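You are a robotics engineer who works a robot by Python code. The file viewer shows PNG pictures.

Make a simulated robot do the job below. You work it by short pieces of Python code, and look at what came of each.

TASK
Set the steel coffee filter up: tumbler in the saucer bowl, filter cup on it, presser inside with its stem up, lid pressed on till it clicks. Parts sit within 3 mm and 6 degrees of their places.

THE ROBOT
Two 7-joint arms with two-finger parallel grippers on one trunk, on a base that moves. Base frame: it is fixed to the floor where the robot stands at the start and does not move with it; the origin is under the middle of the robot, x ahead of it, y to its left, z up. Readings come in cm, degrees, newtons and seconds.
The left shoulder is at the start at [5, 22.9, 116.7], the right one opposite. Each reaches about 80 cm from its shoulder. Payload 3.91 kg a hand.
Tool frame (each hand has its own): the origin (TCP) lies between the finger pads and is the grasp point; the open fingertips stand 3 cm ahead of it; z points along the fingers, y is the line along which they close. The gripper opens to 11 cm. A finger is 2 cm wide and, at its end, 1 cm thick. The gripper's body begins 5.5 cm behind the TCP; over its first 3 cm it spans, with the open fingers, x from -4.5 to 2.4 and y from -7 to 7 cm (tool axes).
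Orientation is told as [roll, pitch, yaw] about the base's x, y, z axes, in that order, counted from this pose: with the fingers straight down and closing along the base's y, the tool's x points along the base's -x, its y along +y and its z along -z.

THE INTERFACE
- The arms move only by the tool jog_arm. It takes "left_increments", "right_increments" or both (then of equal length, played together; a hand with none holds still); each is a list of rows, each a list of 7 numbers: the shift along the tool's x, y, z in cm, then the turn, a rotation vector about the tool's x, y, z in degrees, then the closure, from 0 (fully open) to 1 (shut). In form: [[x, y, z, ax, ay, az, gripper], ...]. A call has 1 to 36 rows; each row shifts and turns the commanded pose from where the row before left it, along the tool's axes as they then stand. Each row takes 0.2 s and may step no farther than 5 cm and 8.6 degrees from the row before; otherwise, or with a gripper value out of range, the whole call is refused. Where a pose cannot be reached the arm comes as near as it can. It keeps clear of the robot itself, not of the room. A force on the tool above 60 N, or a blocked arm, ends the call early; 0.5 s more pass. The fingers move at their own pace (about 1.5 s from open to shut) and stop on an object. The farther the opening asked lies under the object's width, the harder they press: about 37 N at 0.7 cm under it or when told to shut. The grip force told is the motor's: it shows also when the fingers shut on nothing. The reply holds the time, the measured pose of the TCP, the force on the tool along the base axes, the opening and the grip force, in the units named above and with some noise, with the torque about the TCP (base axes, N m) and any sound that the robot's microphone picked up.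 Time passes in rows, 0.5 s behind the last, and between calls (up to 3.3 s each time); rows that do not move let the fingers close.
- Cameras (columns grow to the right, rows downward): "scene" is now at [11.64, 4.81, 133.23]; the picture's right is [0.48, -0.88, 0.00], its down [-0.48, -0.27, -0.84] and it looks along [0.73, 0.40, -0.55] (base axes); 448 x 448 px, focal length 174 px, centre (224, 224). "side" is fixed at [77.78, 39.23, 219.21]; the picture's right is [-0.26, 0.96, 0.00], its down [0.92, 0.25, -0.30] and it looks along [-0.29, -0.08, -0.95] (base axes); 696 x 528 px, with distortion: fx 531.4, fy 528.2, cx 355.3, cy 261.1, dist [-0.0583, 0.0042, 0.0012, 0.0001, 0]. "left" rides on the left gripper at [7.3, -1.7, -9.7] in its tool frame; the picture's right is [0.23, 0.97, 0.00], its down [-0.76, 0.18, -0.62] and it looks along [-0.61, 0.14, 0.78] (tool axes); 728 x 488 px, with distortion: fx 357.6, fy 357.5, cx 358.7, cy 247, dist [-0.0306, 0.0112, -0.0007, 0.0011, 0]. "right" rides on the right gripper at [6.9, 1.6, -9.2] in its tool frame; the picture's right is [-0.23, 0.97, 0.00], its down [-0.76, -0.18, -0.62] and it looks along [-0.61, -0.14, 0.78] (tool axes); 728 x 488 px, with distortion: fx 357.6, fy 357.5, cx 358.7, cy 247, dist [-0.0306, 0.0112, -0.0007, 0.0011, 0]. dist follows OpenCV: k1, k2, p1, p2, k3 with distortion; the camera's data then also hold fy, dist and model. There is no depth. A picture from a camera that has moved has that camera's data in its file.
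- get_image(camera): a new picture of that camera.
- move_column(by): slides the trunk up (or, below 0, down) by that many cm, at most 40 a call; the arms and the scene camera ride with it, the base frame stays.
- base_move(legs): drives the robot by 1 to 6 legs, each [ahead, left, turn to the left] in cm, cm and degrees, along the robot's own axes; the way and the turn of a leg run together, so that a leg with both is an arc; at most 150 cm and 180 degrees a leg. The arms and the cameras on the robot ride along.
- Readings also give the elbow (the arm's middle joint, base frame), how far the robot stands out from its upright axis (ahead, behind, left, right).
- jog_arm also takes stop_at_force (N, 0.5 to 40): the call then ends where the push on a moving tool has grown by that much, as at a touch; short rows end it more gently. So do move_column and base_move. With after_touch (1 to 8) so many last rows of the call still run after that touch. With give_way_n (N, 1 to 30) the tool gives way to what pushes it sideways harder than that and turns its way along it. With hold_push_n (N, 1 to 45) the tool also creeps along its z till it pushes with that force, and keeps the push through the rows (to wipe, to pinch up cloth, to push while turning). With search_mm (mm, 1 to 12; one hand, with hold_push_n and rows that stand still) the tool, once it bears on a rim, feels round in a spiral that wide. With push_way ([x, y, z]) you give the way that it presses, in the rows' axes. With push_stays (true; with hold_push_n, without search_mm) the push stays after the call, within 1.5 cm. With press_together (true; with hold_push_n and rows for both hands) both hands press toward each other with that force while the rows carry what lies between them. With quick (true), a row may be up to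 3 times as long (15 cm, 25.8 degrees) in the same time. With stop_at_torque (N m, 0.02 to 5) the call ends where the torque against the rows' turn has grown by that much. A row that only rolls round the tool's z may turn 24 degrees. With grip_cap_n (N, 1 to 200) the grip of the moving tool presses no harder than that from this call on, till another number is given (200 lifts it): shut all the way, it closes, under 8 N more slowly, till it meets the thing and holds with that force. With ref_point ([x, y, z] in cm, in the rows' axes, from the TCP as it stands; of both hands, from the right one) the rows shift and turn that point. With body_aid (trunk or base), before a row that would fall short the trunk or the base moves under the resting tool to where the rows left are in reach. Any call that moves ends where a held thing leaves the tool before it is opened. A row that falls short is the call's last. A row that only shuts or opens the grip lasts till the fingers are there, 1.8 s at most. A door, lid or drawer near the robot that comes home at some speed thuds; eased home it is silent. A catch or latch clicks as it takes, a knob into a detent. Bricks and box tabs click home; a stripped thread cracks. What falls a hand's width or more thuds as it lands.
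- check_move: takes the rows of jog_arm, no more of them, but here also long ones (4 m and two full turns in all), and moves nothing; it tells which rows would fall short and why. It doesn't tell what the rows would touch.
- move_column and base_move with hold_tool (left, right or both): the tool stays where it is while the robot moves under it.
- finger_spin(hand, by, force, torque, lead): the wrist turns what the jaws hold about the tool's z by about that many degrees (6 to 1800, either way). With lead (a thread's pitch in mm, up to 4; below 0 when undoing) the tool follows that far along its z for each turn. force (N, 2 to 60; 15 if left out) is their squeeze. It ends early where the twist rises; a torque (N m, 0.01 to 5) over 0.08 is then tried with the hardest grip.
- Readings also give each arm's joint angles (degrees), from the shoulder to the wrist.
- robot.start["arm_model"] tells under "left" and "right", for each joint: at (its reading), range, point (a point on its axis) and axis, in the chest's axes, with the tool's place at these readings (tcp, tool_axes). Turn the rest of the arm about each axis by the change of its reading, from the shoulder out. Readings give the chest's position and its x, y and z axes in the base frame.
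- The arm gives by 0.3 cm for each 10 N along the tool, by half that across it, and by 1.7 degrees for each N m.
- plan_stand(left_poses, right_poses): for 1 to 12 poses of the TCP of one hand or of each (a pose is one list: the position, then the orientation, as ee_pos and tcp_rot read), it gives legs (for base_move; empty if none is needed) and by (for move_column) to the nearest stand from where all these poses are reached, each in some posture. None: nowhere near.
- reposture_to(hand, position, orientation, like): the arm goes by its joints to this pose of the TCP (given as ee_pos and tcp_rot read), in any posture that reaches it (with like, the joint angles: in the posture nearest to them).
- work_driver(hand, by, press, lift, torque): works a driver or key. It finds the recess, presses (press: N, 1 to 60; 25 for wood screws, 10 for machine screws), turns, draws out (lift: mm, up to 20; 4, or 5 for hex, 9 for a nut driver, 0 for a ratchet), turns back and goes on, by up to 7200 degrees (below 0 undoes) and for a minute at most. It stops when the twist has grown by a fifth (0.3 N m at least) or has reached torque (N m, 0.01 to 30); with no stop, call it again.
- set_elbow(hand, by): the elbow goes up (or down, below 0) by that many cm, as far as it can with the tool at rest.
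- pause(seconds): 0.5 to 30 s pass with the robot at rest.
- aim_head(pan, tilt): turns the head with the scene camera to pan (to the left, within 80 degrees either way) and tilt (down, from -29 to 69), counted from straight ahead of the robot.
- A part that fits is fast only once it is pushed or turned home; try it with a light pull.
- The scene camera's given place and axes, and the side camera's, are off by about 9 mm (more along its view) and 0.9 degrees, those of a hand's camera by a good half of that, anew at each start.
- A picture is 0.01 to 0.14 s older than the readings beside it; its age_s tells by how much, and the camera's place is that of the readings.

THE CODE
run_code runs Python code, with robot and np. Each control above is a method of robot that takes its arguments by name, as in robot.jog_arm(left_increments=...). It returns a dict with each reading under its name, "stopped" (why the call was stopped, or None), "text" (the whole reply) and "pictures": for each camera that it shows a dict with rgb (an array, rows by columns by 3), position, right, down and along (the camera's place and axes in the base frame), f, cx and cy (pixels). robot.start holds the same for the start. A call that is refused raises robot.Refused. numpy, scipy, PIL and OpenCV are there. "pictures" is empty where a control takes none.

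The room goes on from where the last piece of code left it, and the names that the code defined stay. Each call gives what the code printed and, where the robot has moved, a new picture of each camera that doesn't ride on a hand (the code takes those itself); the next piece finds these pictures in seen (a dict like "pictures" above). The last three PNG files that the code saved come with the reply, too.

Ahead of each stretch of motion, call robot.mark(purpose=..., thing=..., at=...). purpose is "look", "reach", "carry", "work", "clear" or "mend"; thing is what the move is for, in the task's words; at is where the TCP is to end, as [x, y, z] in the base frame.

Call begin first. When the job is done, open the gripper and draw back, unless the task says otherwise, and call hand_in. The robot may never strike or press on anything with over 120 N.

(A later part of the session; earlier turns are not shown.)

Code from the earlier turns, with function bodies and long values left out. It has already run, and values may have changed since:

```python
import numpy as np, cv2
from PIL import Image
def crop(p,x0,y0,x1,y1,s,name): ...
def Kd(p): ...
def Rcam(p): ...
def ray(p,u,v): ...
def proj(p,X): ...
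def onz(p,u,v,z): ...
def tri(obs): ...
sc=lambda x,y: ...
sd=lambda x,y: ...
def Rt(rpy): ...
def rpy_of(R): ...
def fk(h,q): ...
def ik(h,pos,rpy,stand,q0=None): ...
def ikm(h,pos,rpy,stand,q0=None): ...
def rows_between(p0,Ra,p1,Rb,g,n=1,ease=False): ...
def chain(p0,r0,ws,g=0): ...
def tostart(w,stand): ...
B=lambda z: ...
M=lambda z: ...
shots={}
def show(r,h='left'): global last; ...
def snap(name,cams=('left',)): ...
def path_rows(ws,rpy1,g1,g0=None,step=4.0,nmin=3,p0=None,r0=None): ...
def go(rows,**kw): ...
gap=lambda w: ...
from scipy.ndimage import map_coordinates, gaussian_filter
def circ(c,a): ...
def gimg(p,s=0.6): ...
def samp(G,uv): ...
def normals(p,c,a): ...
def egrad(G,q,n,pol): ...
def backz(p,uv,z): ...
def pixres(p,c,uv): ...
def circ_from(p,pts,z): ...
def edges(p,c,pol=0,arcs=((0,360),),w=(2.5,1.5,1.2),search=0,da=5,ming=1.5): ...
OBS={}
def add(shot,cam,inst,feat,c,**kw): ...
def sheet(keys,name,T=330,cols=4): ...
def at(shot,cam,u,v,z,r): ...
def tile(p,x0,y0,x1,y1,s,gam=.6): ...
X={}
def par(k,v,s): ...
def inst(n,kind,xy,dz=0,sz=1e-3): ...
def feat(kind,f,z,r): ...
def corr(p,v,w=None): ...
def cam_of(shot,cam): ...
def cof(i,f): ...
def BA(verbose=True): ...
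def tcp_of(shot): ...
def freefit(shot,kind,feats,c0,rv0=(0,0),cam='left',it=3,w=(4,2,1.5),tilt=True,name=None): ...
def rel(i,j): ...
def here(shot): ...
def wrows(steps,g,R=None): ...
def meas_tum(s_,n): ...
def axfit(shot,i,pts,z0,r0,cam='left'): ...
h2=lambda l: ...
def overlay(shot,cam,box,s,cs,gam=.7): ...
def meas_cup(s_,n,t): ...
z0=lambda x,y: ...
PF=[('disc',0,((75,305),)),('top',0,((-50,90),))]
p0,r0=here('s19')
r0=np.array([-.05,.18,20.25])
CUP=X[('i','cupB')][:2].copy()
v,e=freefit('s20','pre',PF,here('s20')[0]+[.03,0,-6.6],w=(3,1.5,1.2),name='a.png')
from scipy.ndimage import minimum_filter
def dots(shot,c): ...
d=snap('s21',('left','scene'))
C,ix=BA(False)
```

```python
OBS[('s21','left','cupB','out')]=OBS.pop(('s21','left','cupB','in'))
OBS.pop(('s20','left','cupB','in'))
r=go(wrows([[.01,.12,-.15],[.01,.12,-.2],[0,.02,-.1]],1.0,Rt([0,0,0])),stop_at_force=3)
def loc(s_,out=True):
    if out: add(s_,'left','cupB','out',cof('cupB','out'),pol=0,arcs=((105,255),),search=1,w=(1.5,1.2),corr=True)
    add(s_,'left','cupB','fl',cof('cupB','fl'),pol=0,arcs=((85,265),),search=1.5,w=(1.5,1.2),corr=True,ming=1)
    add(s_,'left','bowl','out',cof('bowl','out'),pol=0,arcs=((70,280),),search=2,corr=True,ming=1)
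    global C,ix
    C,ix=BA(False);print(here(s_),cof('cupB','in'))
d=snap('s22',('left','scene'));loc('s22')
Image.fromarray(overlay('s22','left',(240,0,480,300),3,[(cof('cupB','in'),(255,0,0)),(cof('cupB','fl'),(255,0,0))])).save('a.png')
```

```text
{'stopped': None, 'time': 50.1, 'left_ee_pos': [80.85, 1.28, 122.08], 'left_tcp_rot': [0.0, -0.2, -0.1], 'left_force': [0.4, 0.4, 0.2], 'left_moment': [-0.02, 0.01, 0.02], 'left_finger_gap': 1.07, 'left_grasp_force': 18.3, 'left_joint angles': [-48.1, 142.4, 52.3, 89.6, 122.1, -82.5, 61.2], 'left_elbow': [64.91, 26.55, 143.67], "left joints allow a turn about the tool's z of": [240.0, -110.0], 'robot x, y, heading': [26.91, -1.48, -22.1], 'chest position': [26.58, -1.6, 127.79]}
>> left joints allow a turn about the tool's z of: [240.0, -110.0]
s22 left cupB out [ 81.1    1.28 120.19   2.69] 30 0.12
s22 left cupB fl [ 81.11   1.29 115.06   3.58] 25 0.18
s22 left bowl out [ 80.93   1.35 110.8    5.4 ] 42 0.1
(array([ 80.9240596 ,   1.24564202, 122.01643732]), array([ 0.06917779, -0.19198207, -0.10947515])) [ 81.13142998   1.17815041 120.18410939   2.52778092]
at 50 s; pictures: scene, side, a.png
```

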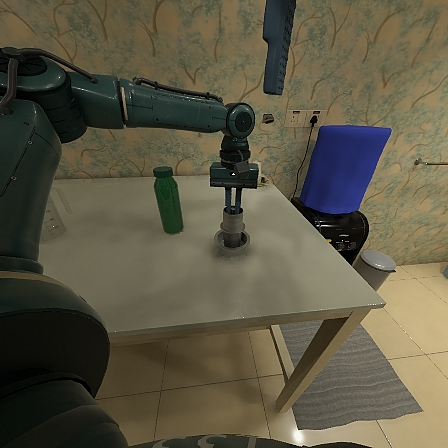

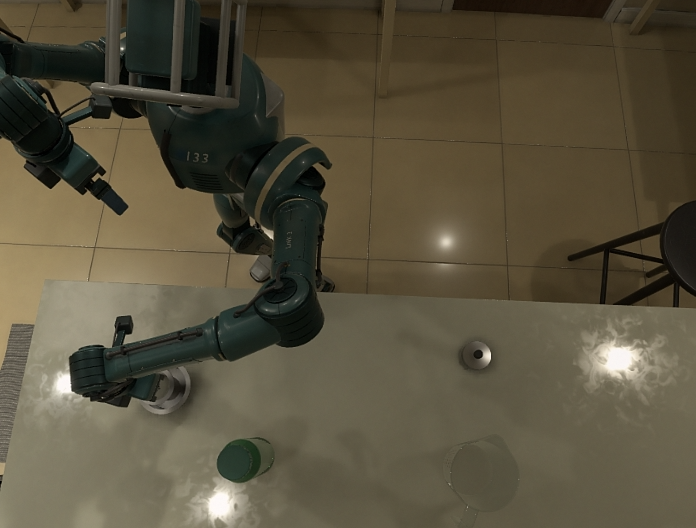

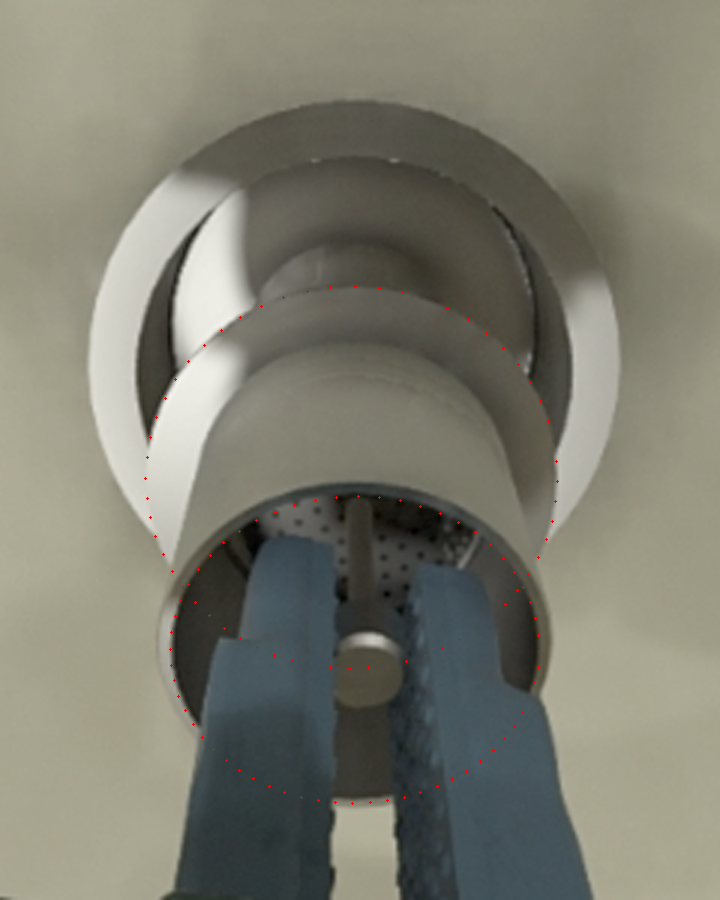

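```python
r=go(wrows([[.07,-.03,-.06],[.03,-.01,-.1]]+[[0,0,-.12]]*11,1.0,Rt([0,0,0])),stop_at_force=3)
d=snap('s23',('left','scene'));loc('s23')
Image.fromarray(overlay('s23','left',(240,0,480,300),3,[(cof('cupB','in'),(255,0,0)),(cof('cupB','fl'),(255,0,0))])).save('a.png')
print('presser raised by',here('s23')[0][2]-here('s19')[0][2],'cup raised by',X[('i','cupB')][2])
```

```text
{'stopped': "stopped in row 12 (left hand): the force on the tool changed by as much as was asked; the commanded pose now lies on the row's line, as far along as the tool got", 'time': 53.1, 'left_ee_pos': [80.99, 1.23, 121.11], 'left_tcp_rot': [0.0, -0.1, -0.1], 'left_force': [0.4, 1.0, 0.6], 'left_moment': [0.0, -0.01, 0.0], 'left_finger_gap': 1.07, 'left_grasp_force': 18.0, 'left_joint angles': [-48.9, 142.5, 51.8, 89.9, 121.7, -81.3, 61.3], 'left_elbow': [65.12, 26.3, 143.76], "left joints allow a turn about the tool's z of": [240.0, -110.0], 'robot x, y, heading': [26.91, -1.48, -22.1], 'chest position': [26.57, -1.6, 127.79]}
>> left joints allow a turn about the tool's z of: [240.0, -110.0]
>> stopped in row 12 (left hand): the force on the tool changed by as much as was asked; the commanded pose now lies on the row's line, as far along as the tool got
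s23 left cupB out [ 81.18   1.29 120.15   2.71] 28 0.09
s23 left cupB fl [ 81.17   1.27 115.01   3.61] 31 0.21
s23 left bowl out [ 80.96   1.31 110.81   5.42] 41 0.18
(array([ 81.01974304,   1.22161208, 121.09423352]), array([ 0.00956658, -0.06850163,  0.01253375])) [ 81.12938264   1.1860035  120.19518604   2.52764549]
presser raised by 7.359277250903489 cup raised by 7.035099371670805
at 53 s; pictures: scene, side, a.png
```

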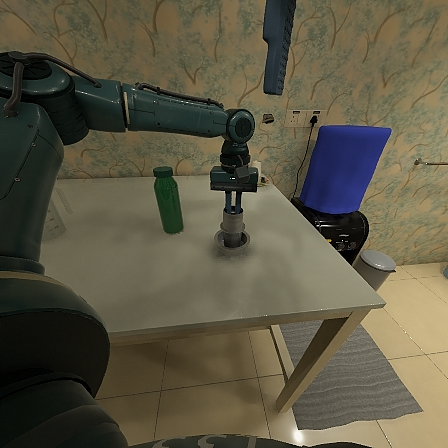

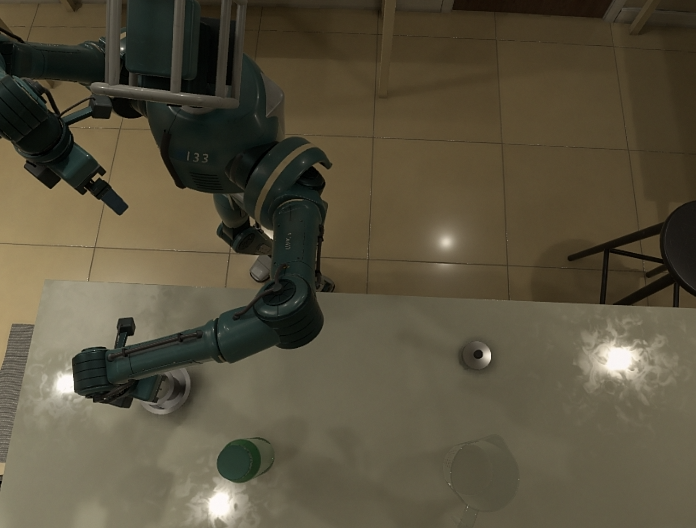

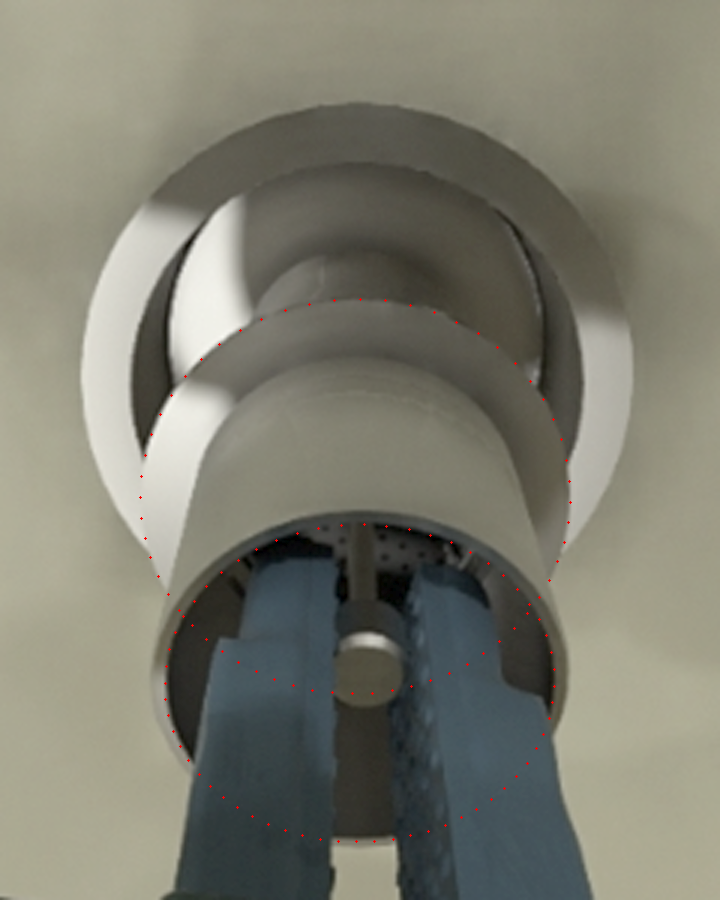

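```python
robot.mark(purpose='clear',thing='presser',at=[81.0,1.2,125.0])
r=go([[0,0,0,0,0,0,gap(1.7)]]+wrows([[0,0,.4],[0,0,.9],[0,0,1.2],[0,0,1.0],[0,0,.5]],gap(1.7),Rt([0,0,0])))
d=snap('s24',('left','scene'))
Image.fromarray(tile(d['left'],240,0,480,300,3,.7)).save('a.png')
LID=tri([(cam_of('s17','left'),36.5,165.5),(cam_of('s3','left'),712,73.5)]);print(LID)
LID=np.array([57.5,60.35])
p0,r0=here('s24');r0=np.array([0,-.05,0])
robot.mark(purpose='reach',thing='lid',at=[57.5,60.35,112.0])
r=go(path_rows([[80.5,5,126.3],[75,23,127],[64,48,121],[*LID,115.5]],[0,0,10],lambda f:np.interp(f,[0,.15,.6,1],[gap(1.7),gap(1.7),gap(4.8),gap(4.8)]),step=4.5,p0=p0,r0=r0))
d=snap('s25',('left','scene','side'));print(here('s25'))
Image.fromarray(tile(d['left'],260,70,460,250,5,.7)).save('b.png')
Image.fromarray(np.hstack([tile(d['scene'],200,195,265,260,10),tile(d['side'],125,352,190,417,10)])).save('c.png')
```

```text
{'stopped': None, 'time': 54.9, 'left_ee_pos': [81.11, 1.22, 125.06], 'left_tcp_rot': [0.1, -0.1, -0.1], 'left_force': [0.5, -0.5, 0.0], 'left_moment': [-0.04, -0.01, 0.0], 'left_finger_gap': 1.66, 'left_grasp_force': 0.0, 'left_joint angles': [-45.8, 143.6, 53.1, 86.4, 124.4, -86.3, 59.6], 'left_elbow': [64.24, 26.17, 144.85], "left joints allow a turn about the tool's z of": [240.0, -110.0], 'robot x, y, heading': [26.91, -1.48, -22.1], 'chest position': [26.57, -1.6, 127.79]}
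>> left joints allow a turn about the tool's z of: [240.0, -110.0]
(array([ 57.3445149 ,  60.53749884, 109.87635303]), [array([0.1, 1. ]), array([-0.1, -0.9])])
{'stopped': None, 'time': 59.9, 'left_ee_pos': [57.65, 60.39, 115.32], 'left_tcp_rot': [-0.2, -0.2, 9.5], 'left_force': [-1.1, 0.0, -0.2], 'left_moment': [0.01, 0.0, 0.0], 'left_finger_gap': 4.87, 'left_grasp_force': 0.1, 'left_joint angles': [68.7, 135.3, -78.8, 88.0, 105.3, -86.5, -14.4], 'left_elbow': [31.06, 46.64, 135.69], "left joints allow a turn about the tool's z of": [160.0, -210.0], 'robot x, y, heading': [26.91, -1.48, -22.1], 'chest position': [26.58, -1.61, 127.87]}
>> left joints allow a turn about the tool's z of: [160.0, -210.0]
(array([ 57.65420717,  60.42745679, 115.39754412]), array([-0.08683274, -0.00086172,  9.46161382]))
at 60 s; pictures: scene, side, a.png, b.png, c.png
```

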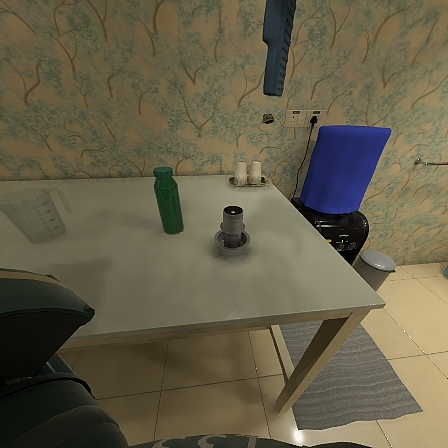

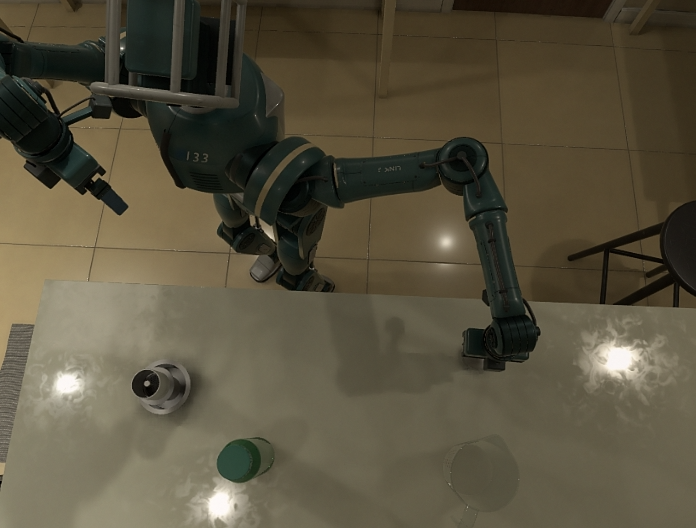

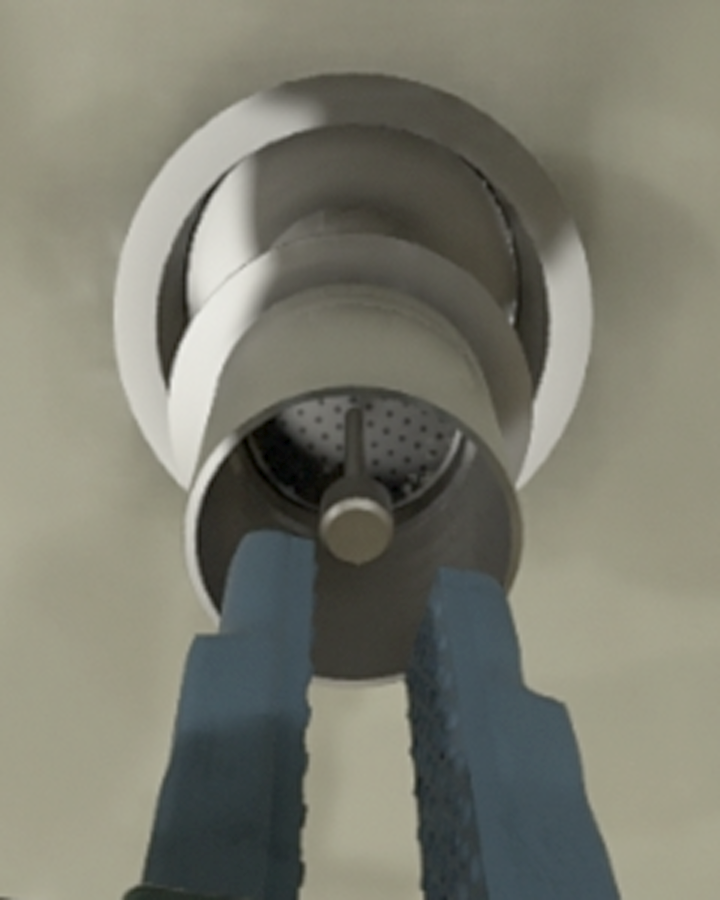

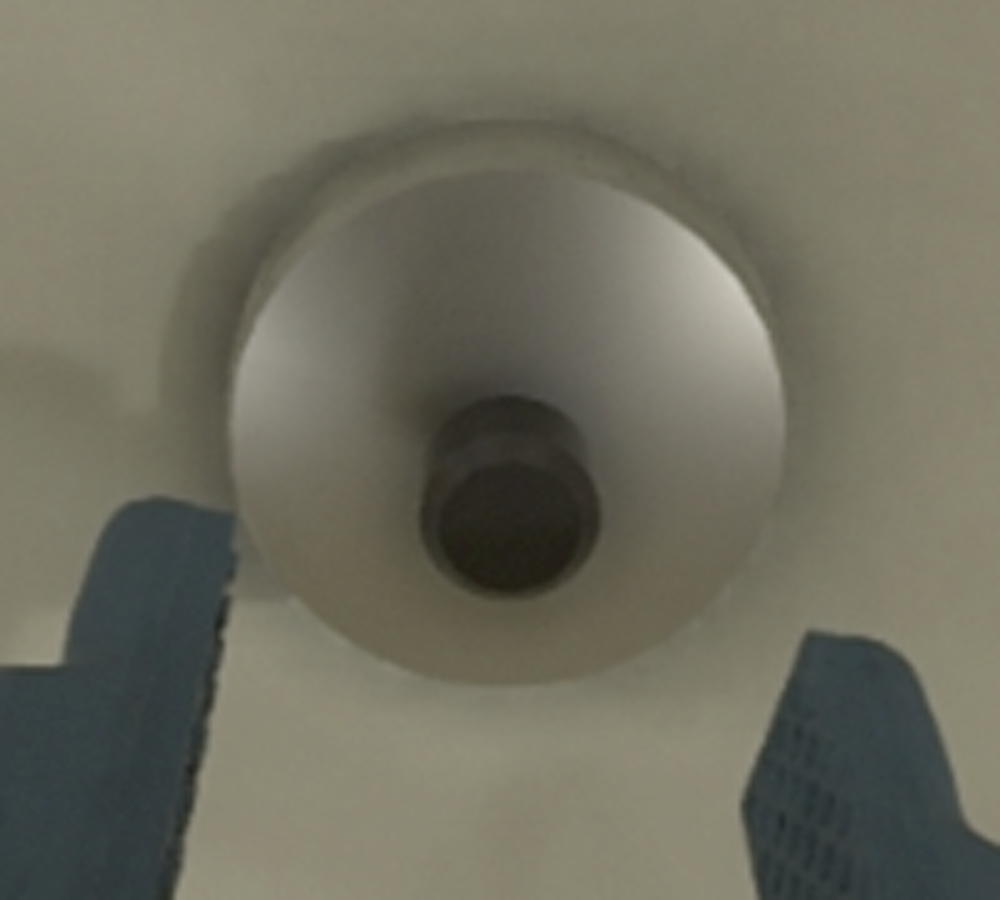

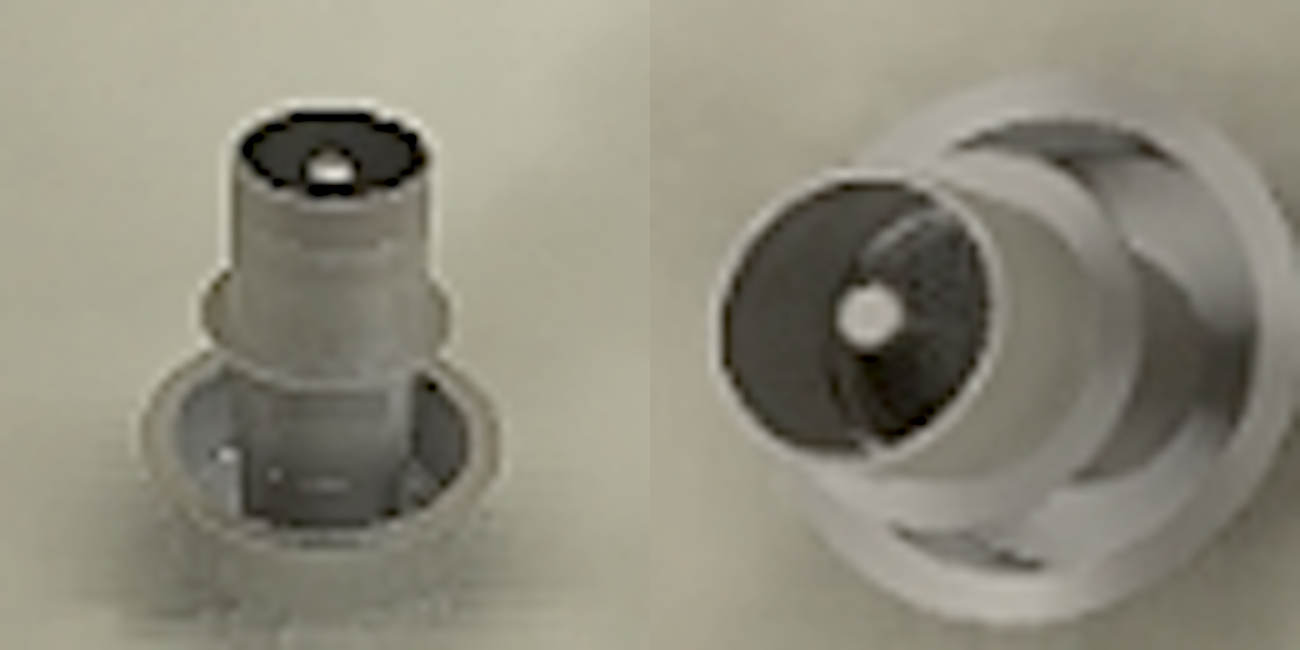

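```python
pc=cam_of('s25','left');h5=lambda l:(np.array(l,float)+.5)/5-.5+[260,70]
inst('lid','lid',[57.5,60.4])
c=add('s25','left','lid','sh',circ_from(pc,h5([[231,420],[510,170],[785,420],[505,686]]),107.9),pol=0,w=(1.5,1.2),corr=True,ming=1);feat('lid','sh',107.9,c[3]);X[('i','lid')][:2]=c[:2]
c=add('s25','left','lid','knob',circ_from(pc,h5([[420,515],[510,599],[601,515]]),109.8),pol=1,arcs=((-80,105),),w=(1.5,1.2),corr=True,da=8);feat('lid','knob',109.8,c[3])
c=add('s25','left','lid','foot',circ_from(pc,h5([[432,440],[510,395],[582,435]]),108.7),pol=1,arcs=((135,255),),w=(1.5,1.2),corr=True,da=8,ming=1);feat('lid','foot',108.7,c[3])
add('s17','left','lid','sh',circ_from(cam_of('s17','left'),h2([[55,209],[170,258],[225,340],[160,397],[20,325]]),107.9),pol=0,arcs=((-30,225),),w=(1.5,1.2),corr=True,ming=1)
add('s3','left','lid','sh',circ_from(cam_of('s3','left'),h2([[1440,34],[1335,78],[1277,175],[1330,228],[1430,188]]),107.9),pol=0,arcs=((165,390),),w=(1.5,1.2),corr=True,ming=1)
add('s0','side','lid','sh',cof('lid','sh'),pol=0,search=1,w=(1.2,1),corr=True,ming=1)
inst('preB','pre',[81.08,1.22],7.36,.08)
add('s24','left','preB','top',cof('preB','top'),pol=0,arcs=((-90,90),),search=2,w=(1.2,1),corr=True,ming=1,da=8)
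add('s25','side','preB','top',cof('preB','top'),pol=-1,search=1,w=(1.2,1),corr=True,ming=1,da=15)
add('s25','side','cupB','in',cof('cupB','in'),pol=1,search=1,w=(1.2,1),corr=True)
add('s24','left','cupB','in',cof('cupB','in'),pol=1,arcs=((60,295),(-15,18)),search=1,w=(1.2,1),corr=True)
loc('s24',False);rel('cupB','preB');rel('cupB','tumB');rel('tumB','bowl')
for f in('sh','knob','foot'): print(f,cof('lid',f).round(2))
print('skirt base',axfit('s25','lid',h5([[510,121],[350,168],[680,177],[760,280],[262,265]]),107,2.9),here('s25'))
sheet([k for k in OBS if k[2] in('lid','preB') or k[0]=='s24'],'a.png')
Image.fromarray(np.hstack([tile(shots['s17']['left'],0,85,130,210,5),tile(shots['s0']['scene'],144,169,169,194,25)])).save('b.png')
```

```text
s25 left lid sh [ 57.65  60.54 107.9    2.95] 63 0.12
s25 left lid knob [ 57.51  60.47 109.8    0.89] 24 0.09
s25 left lid foot [ 57.54  60.49 108.7    0.86] 15 0.11
s17 left lid sh [ 57.77  60.44 107.9    2.98] 26 0.41
s3 left lid sh [ 57.5   60.83 107.9    2.95] 41 0.1
s0 side lid sh [ 57.69  60.36 107.9    3.11] 51 0.15
s24 left preB top [ 81.11   1.3  119.5    0.59] 19 0.17
s25 side preB top [ 81.03   1.18 119.5    0.52] 24 0.13
s25 side cupB in [ 81.11   1.2  120.2    2.49] 71 0.11
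s24 left cupB in [ 81.07   1.18 120.2    2.6 ] 25 0.26
s24 left cupB fl [ 81.15   1.27 115.03   3.6 ] 29 0.18
s24 left bowl out [ 80.94   1.3  110.82   5.42] 42 0.09
(array([ 81.05417104,   1.30571032, 125.18666595]), array([-0.03422736,  0.04393841, -0.00919439])) [ 81.09866724   1.18275537 120.20355174   2.52923331]
cupB - preB [ 0.063 -0.057] +- [0.033 0.015] [81.1   1.18  7.03] [81.04  1.24  7.41]
cupB - tumB [0.067 0.012] +- [0.025 0.011] [81.1   1.18  7.03] [81.03  1.17  0.36]
tumB - bowl [ 0.112 -0.055] +- [0.024 0.01 ] [81.03  1.17  0.36] [80.92  1.23 -0.  ]
sh [ 57.56  60.49 108.15   2.93]
knob [ 57.56  60.49 109.69   0.9 ]
foot [ 57.56  60.49 108.67   0.86]
skirt base (array([106.97,   3.05]), np.float64(0.23)) (array([ 57.65929929,  60.42616865, 115.41804098]), array([-0.08818352, -0.01570912,  9.46113655]))
at 60 s; pictures: a.png, b.png
```

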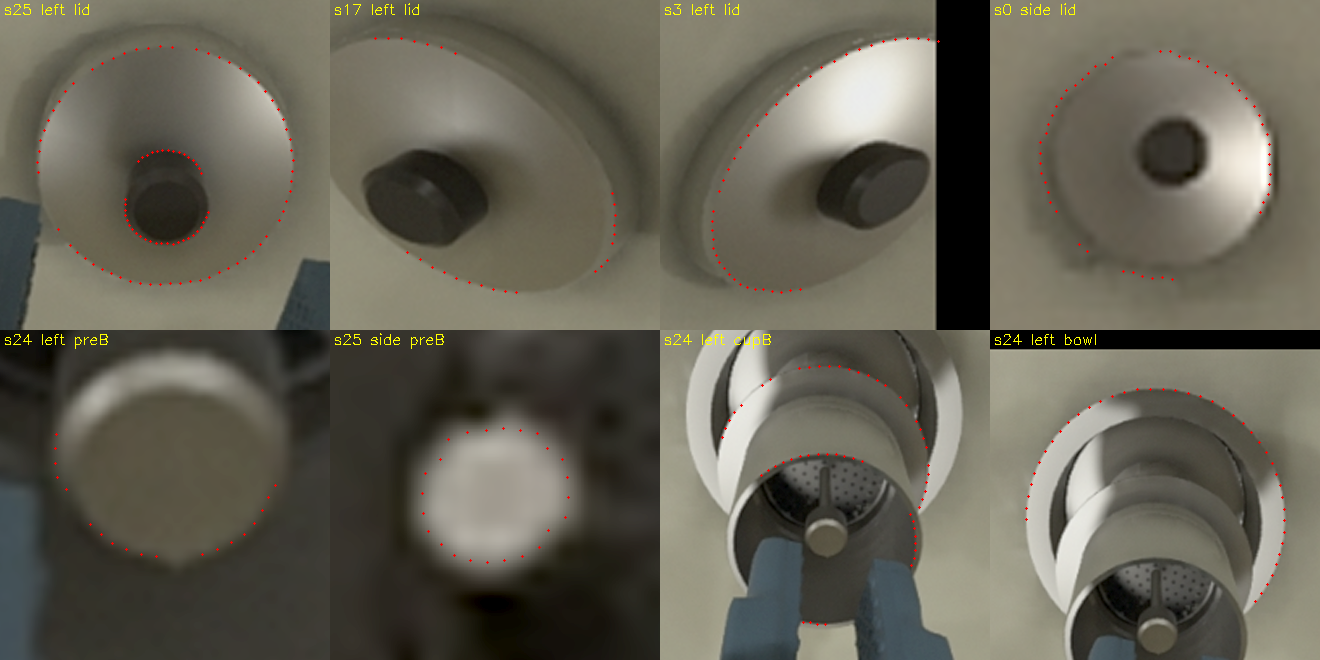

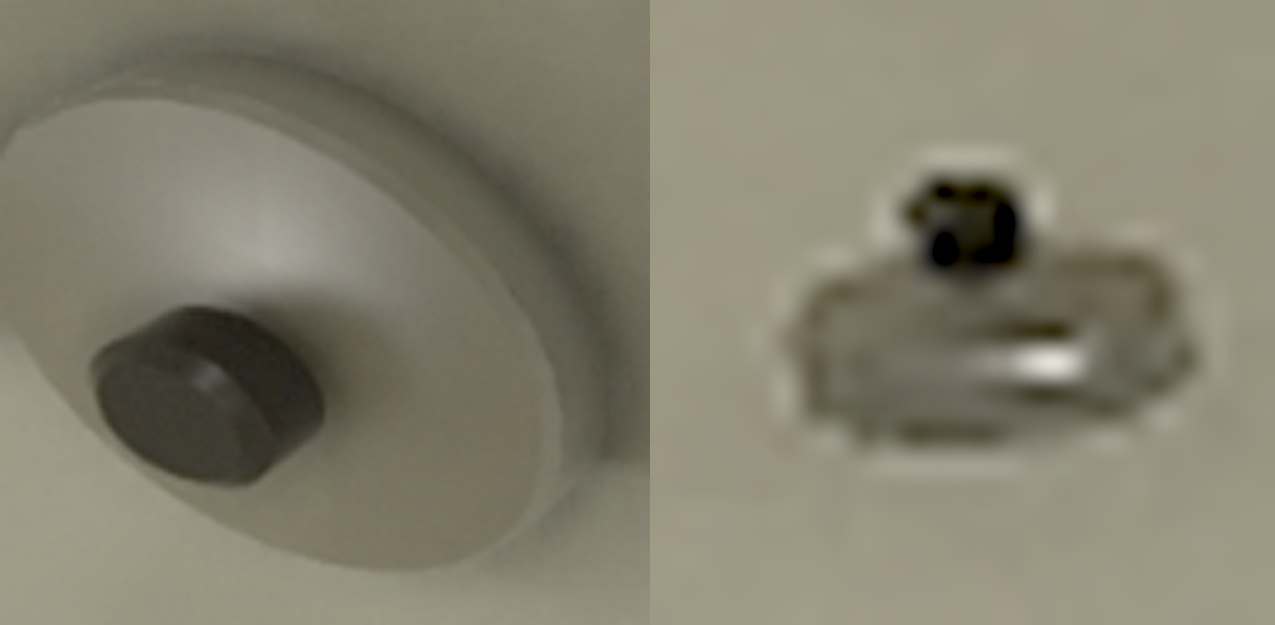

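```python
OBS.pop(('s24','left','cupB','in'));OBS.pop(('s0','side','lid','sh'))
p0,r0=here('s25');LID=X[('i','lid')][:2].copy()
robot.mark(purpose='reach',thing='lid',at=[float(LID[0]),float(LID[1]),111.8])
r=go(path_rows([[*LID,111.9]],None,gap(3.4),gap(4.8),step=1.5,nmin=4,p0=p0,r0=[0,0,9.7]))
d=snap('s26',('left',))
LF=[('sh',0,((85,290),(-10,40))),('knob',1,((-70,95),)),('foot',1,((135,255),))]
v,e=freefit('s26','lid',LF,cof('lid','sh')[:3],w=(3,1.5,1.2),tilt=False,name='a.png');print(v.round(2),e,(v[:3]-here('s26')[0]).round(2),here('s26'))
```

```text
{'stopped': None, 'time': 61.4, 'left_ee_pos': [57.57, 60.28, 111.99], 'left_tcp_rot': [-0.2, -0.3, 9.9], 'left_force': [0.5, 0.8, -0.4], 'left_moment': [0.0, 0.0, -0.04], 'left_finger_gap': 3.29, 'left_grasp_force': 0.0, 'left_joint angles': [70.8, 134.7, -84.5, 89.5, 103.8, -81.8, -13.4], 'left_elbow': [31.22, 46.62, 134.55], "left joints allow a turn about the tool's z of": [160.0, -210.0], 'robot x, y, heading': [26.91, -1.48, -22.1], 'chest position': [26.58, -1.6, 127.87]}
>> left joints allow a turn about the tool's z of: [160.0, -210.0]
[ 57.6   60.53 108.03  -0.     0.  ] 0.2904209181399388 [-0.05  0.19 -3.86] (array([ 57.65655578,  60.33860787, 111.88729441]), array([-0.17853878, -0.0987515 ,  9.9911803 ]))
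at 61 s; pictures: scene, side, a.png
```

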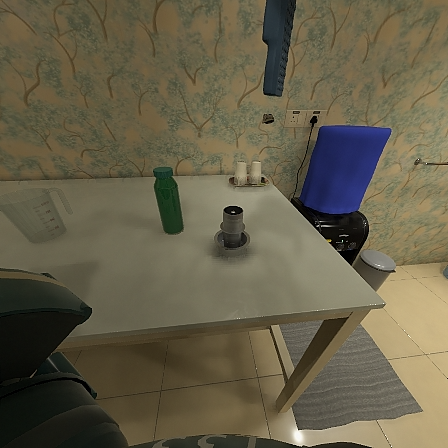

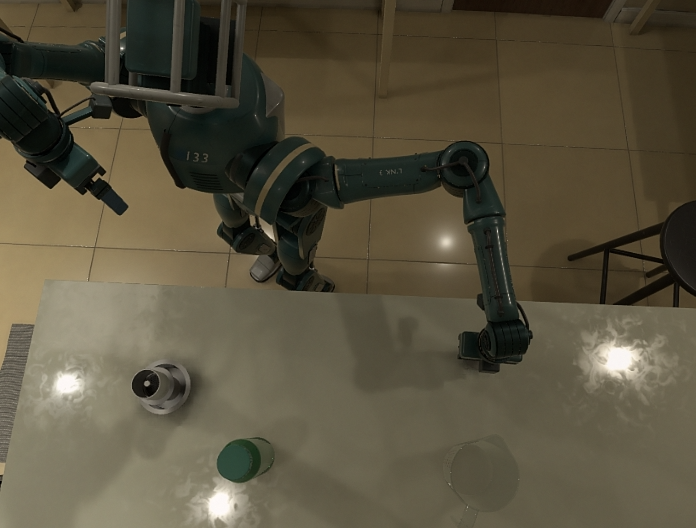

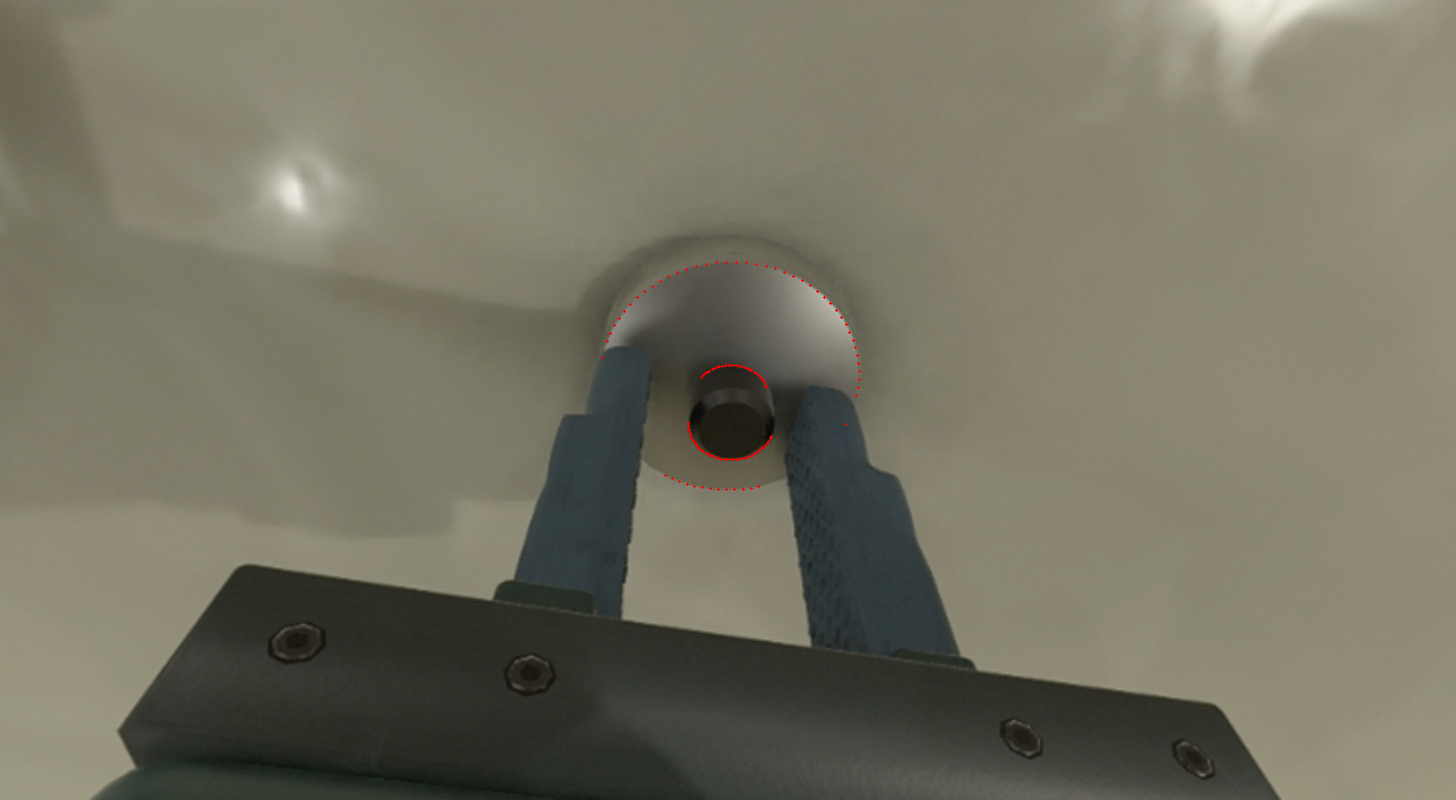

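```python
add('s26','left','lid','sh',cof('lid','sh'),pol=0,arcs=((88,285),(-10,40)),search=2.5,w=(1.5,1.2),corr=True,ming=1)
add('s26','left','lid','knob',cof('lid','knob'),pol=1,arcs=((-70,95),),search=2.5,w=(1.5,1.2),corr=True,da=8)
add('s26','left','lid','foot',cof('lid','foot'),pol=1,arcs=((135,255),),search=2.5,w=(1.5,1.2),corr=True,da=8,ming=1)
r=go(wrows([[-.06,.17,-.18]],gap(2.9))+[[0,0,0,0,0,0,gap(2.5)],[0,0,0,0,0,0,1.0]],grip_cap_n=40)
d=snap('s27',('left',))
C,ix=BA(False)
for f in('sh','knob','foot'): print(f,cof('lid',f).round(2))
LF=[('sh',0,((85,285),(0,20))),('knob',1,((-25,50),)),('foot',1,((150,230),))]
v,e=freefit('s27','lid',LF,here('s27')[0]+[0,0,-3.66],w=(3,1.5,1.2),name='a.png');print(v.round(2),e,(v[:3]-here('s27')[0]).round(2),here('s27'))
v,e=freefit('s27','lid',LF,v[:3],w=(1.5,1.2),tilt=False);t,R=tcp_of('s27');lid_tool=R.T@(v[:3]-t);print(v.round(2),e,lid_tool.round(2))
```

```text
s26 left lid sh [ 57.54  60.5  108.15   2.91] 38 0.15
s26 left lid knob [ 57.5   60.49 109.69   0.91] 21 0.25
s26 left lid foot [ 57.53  60.5  108.67   0.83] 15 0.07
{'stopped': None, 'time': 62.4, 'left_ee_pos': [57.59, 60.53, 111.75], 'left_tcp_rot': [-0.1, -0.3, 9.9], 'left_force': [0.8, -0.4, 1.6], 'left_mean force': [0.47, 0.12, 0.95], 'left_moment': [-0.06, 0.01, -0.05], 'left_finger_gap': 1.63, 'left_grasp_force': 37.0, 'left_joint angles': [70.9, 134.8, -84.8, 89.1, 103.8, -81.6, -13.8], 'left_elbow': [31.2, 46.64, 134.77], "left joints allow a turn about the tool's z of": [160.0, -210.0], 'robot x, y, heading': [26.91, -1.48, -22.1], 'chest position': [26.57, -1.62, 127.88]}
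>> left joints allow a turn about the tool's z of: [160.0, -210.0]
sh [ 57.53  60.54 108.18   2.92]
knob [ 57.53  60.54 109.68   0.91]
foot [ 57.53  60.54 108.69   0.85]
[ 57.55  60.55 108.18   0.01   0.17] 0.12562444064847175 [ 0.05  0.05 -3.71] (array([ 57.49830175,  60.49382011, 111.89020573]), array([-0.09222896, -0.18033201,  9.97780379]))
[ 57.55  60.55 108.18  -0.     0.  ] 0.17447036626930634 [-0.05  0.05  3.71]
at 62 s; pictures: scene, side, a.png
```

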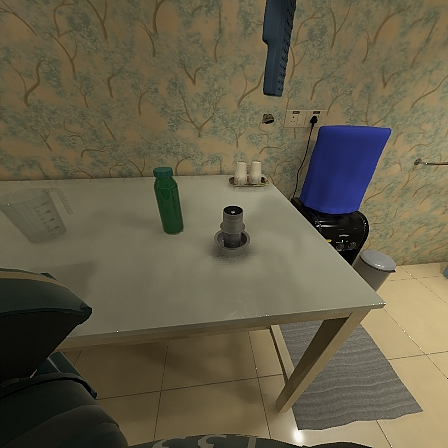

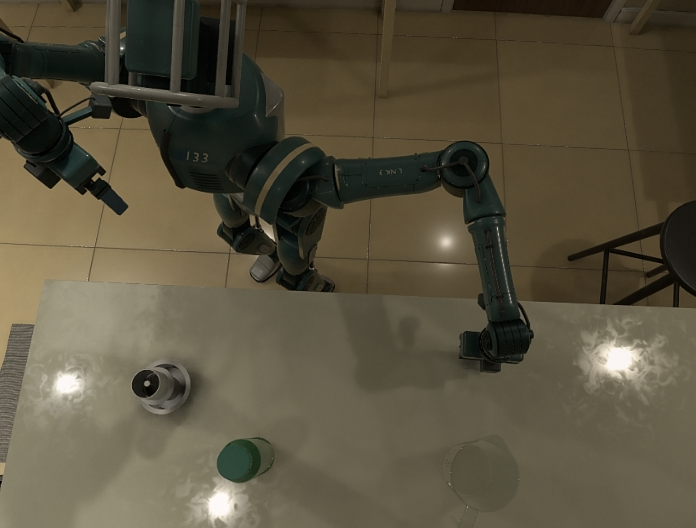

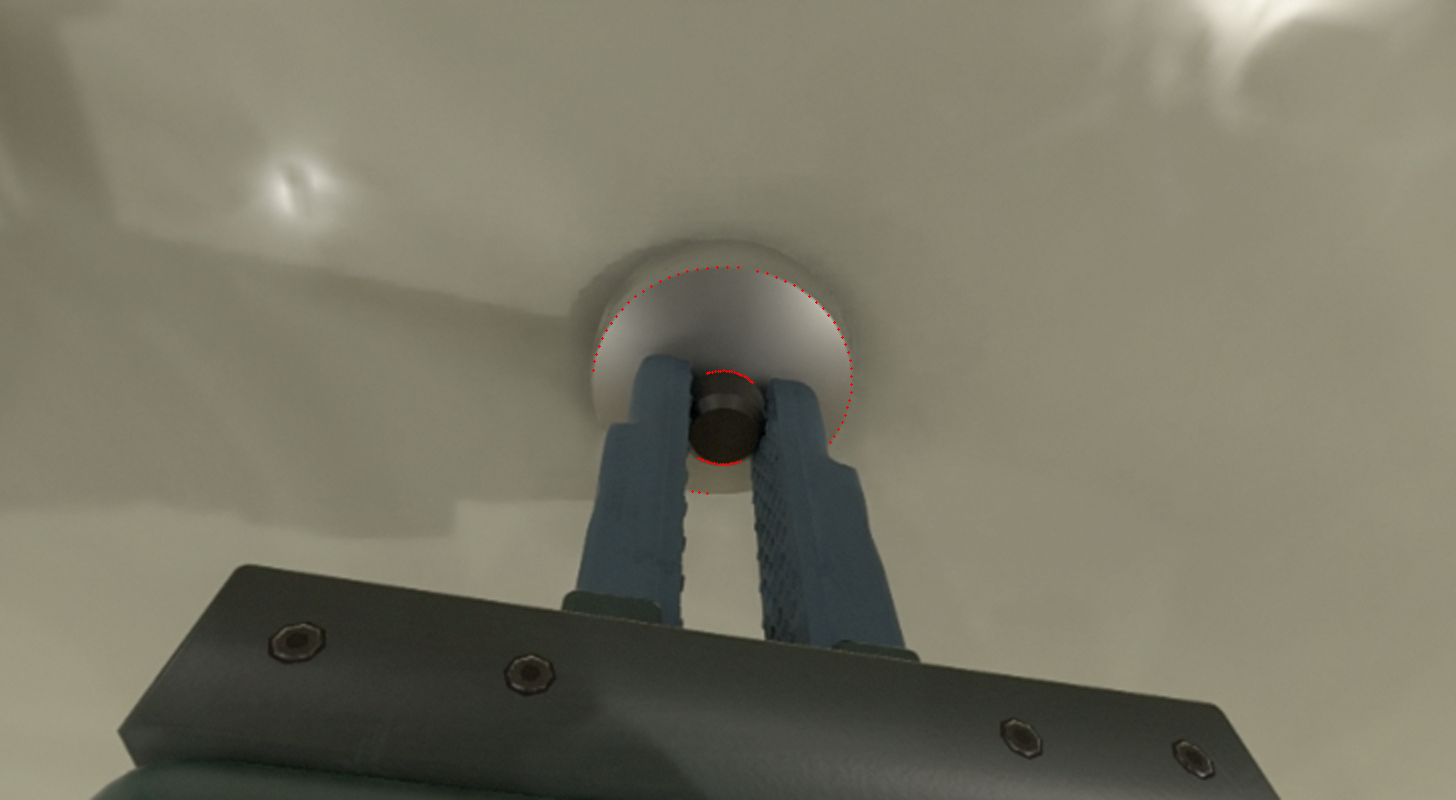

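```python
p0,_=here('s27');r0=np.array([-.08,-.1,9.9]);CUP=X[('i','cupB')][:2].copy();tg=CUP-[.05,.04]
robot.mark(purpose='carry',thing='lid',at=[float(tg[0]),float(tg[1]),124.3])
r=go(path_rows([[58,59.8,115],[64,48,122.5],[75,23,128],[80,6,128.2],[*tg,126.4]],[0,-.1,0],1.0,step=4.3,p0=p0,r0=r0))
d=snap('s28',('left','scene','side'))
def lidrel(s_,name='a.png'):
    t,R=tcp_of(s_);g=t+R@lid_tool
    v,e=freefit(s_,'lid',LF,g,w=(1.5,1.2,1.2),name=name)
    print('lid fit',v.round(2),round(e,2),'rigid',g.round(2),'cup',cof('cupB','in').round(2),'cup-lid',(X[('i','cupB')][:2]-v[:2]).round(2),(X[('i','cupB')][:2]-g[:2]).round(2))
loc('s28',False);lidrel('s28')
Image.fromarray(tile(d['scene'],200,170,270,265,8)).save('b.png')
```

```text
{'stopped': None, 'time': 66.7, 'left_ee_pos': [81.03, 1.03, 126.17], 'left_tcp_rot': [0.0, 0.1, 0.0], 'left_force': [-0.3, 0.0, -0.4], 'left_moment': [0.03, -0.02, 0.0], 'left_finger_gap': 1.63, 'left_grasp_force': 36.9, 'left_joint angles': [-45.5, 144.4, 53.8, 84.6, 125.3, -87.9, 58.9], 'left_elbow': [64.15, 25.79, 145.13], "left joints allow a turn about the tool's z of": [230.0, -110.0], 'robot x, y, heading': [26.91, -1.48, -22.1], 'chest position': [26.52, -1.62, 127.48]}
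>> left joints allow a turn about the tool's z of: [230.0, -110.0]
s28 left cupB fl [ 81.13   1.25 115.03   3.6 ] 30 0.2
s28 left bowl out [ 80.92   1.28 110.83   5.42] 42 0.11
(array([ 81.09520823,   1.06734366, 126.15800075]), array([-0.03012679,  0.14222952, -0.23393386])) [ 81.12606594   1.19466139 120.20088595   2.52819178]
lid fit [ 81.14   1.11 122.46   0.39   0.53] 0.19 rigid [ 81.14   1.11 122.45] cup [ 81.13   1.19 120.2    2.53] cup-lid [-0.01  0.08] [-0.01  0.08]
at 67 s; pictures: scene, side, a.png, b.png
```

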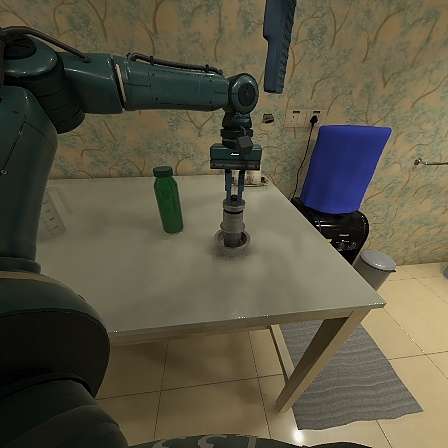

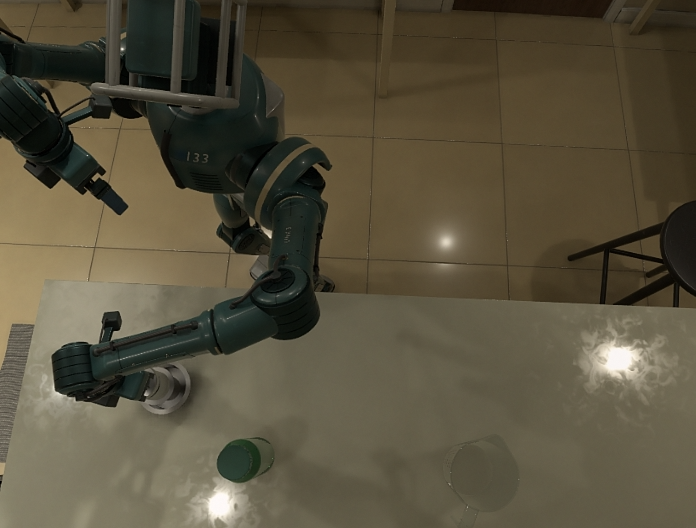

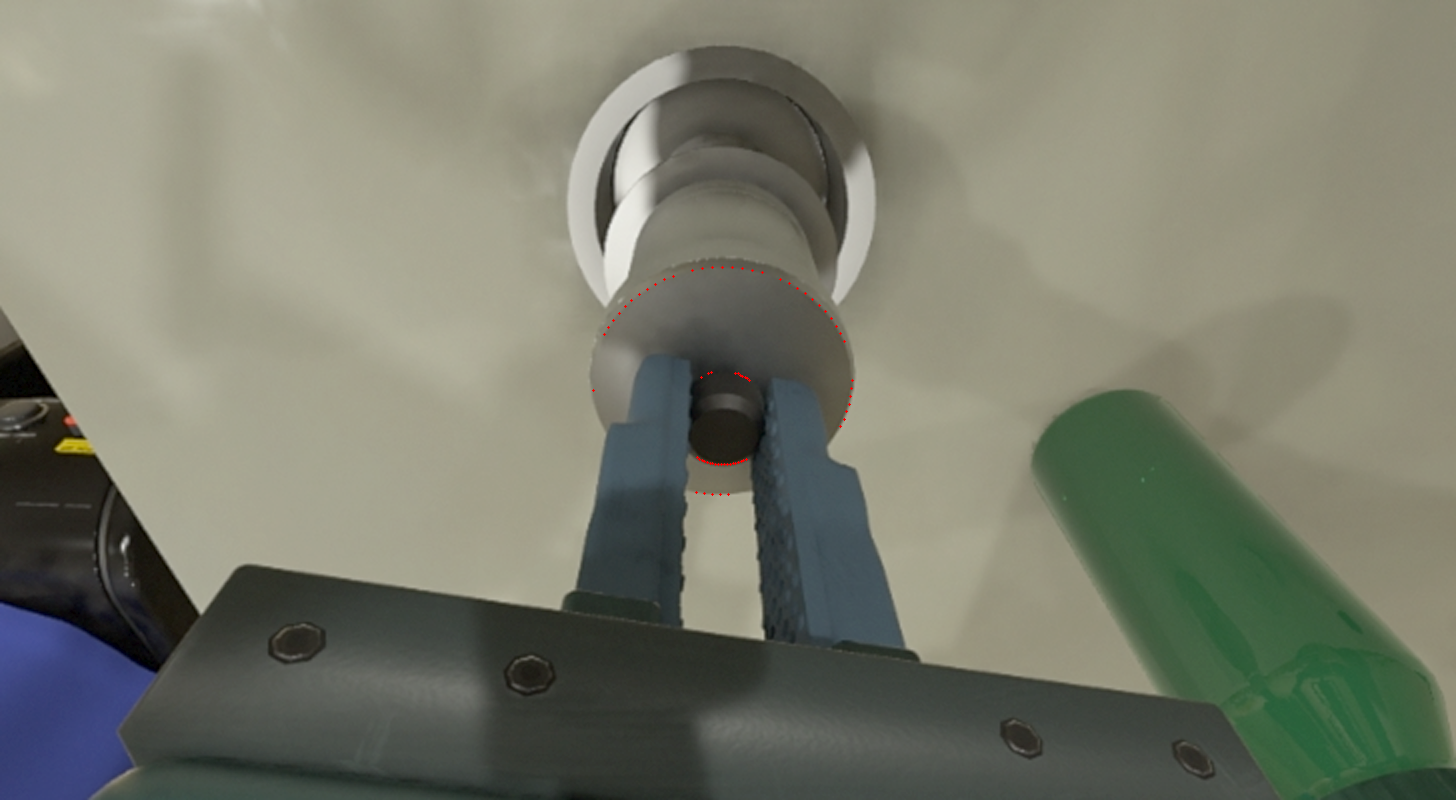

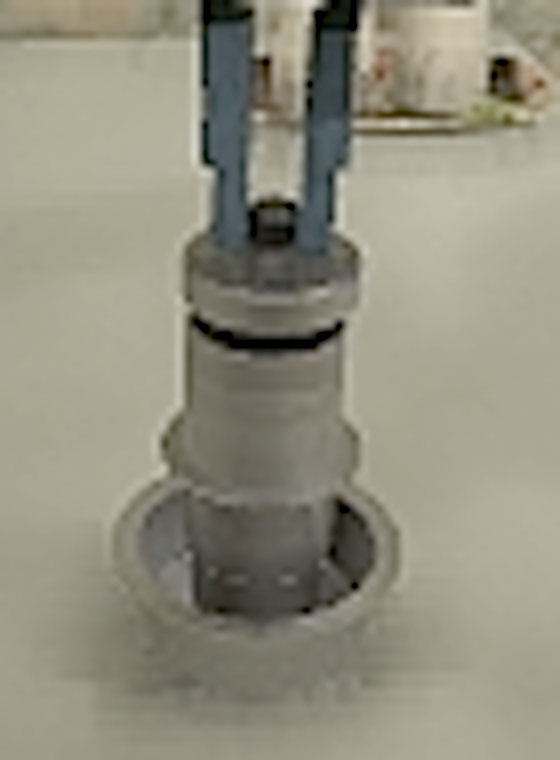

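```python
r=go(wrows([[0,.04,-.2],[0,.04,-.35],[0,.02,-.25]],1.0,Rt([0,0,0])),stop_at_force=3)
d=snap('s29',('left','scene'));loc('s29',False);lidrel('s29')
```

```text
{'stopped': None, 'time': 67.6, 'left_ee_pos': [81.01, 1.2, 125.44], 'left_tcp_rot': [0.1, 0.0, 0.0], 'left_force': [0.3, 0.0, 0.2], 'left_moment': [-0.03, 0.04, 0.04], 'left_finger_gap': 1.63, 'left_grasp_force': 36.5, 'left_joint angles': [-45.8, 143.9, 53.3, 85.6, 124.8, -86.9, 59.1], 'left_elbow': [64.38, 26.04, 144.61], "left joints allow a turn about the tool's z of": [230.0, -110.0], 'robot x, y, heading': [26.91, -1.48, -22.1], 'chest position': [26.51, -1.61, 127.48]}
>> left joints allow a turn about the tool's z of: [230.0, -110.0]
s29 left cupB fl [ 81.14   1.23 115.04   3.64] 26 0.17
s29 left bowl out [ 80.91   1.27 110.84   5.45] 42 0.11
(array([ 81.10437487,   1.22871242, 125.55679815]), array([ 0.0709547 ,  0.05650323, -0.09539495])) [ 81.12742583   1.19664305 120.20374793   2.52922942]
lid fit [ 81.16   1.28 121.86   0.52   0.33] 0.19 rigid [ 81.15   1.28 121.85] cup [ 81.13   1.2  120.2    2.53] cup-lid [-0.03 -0.09] [-0.03 -0.09]
at 68 s; pictures: scene, side, a.png
```

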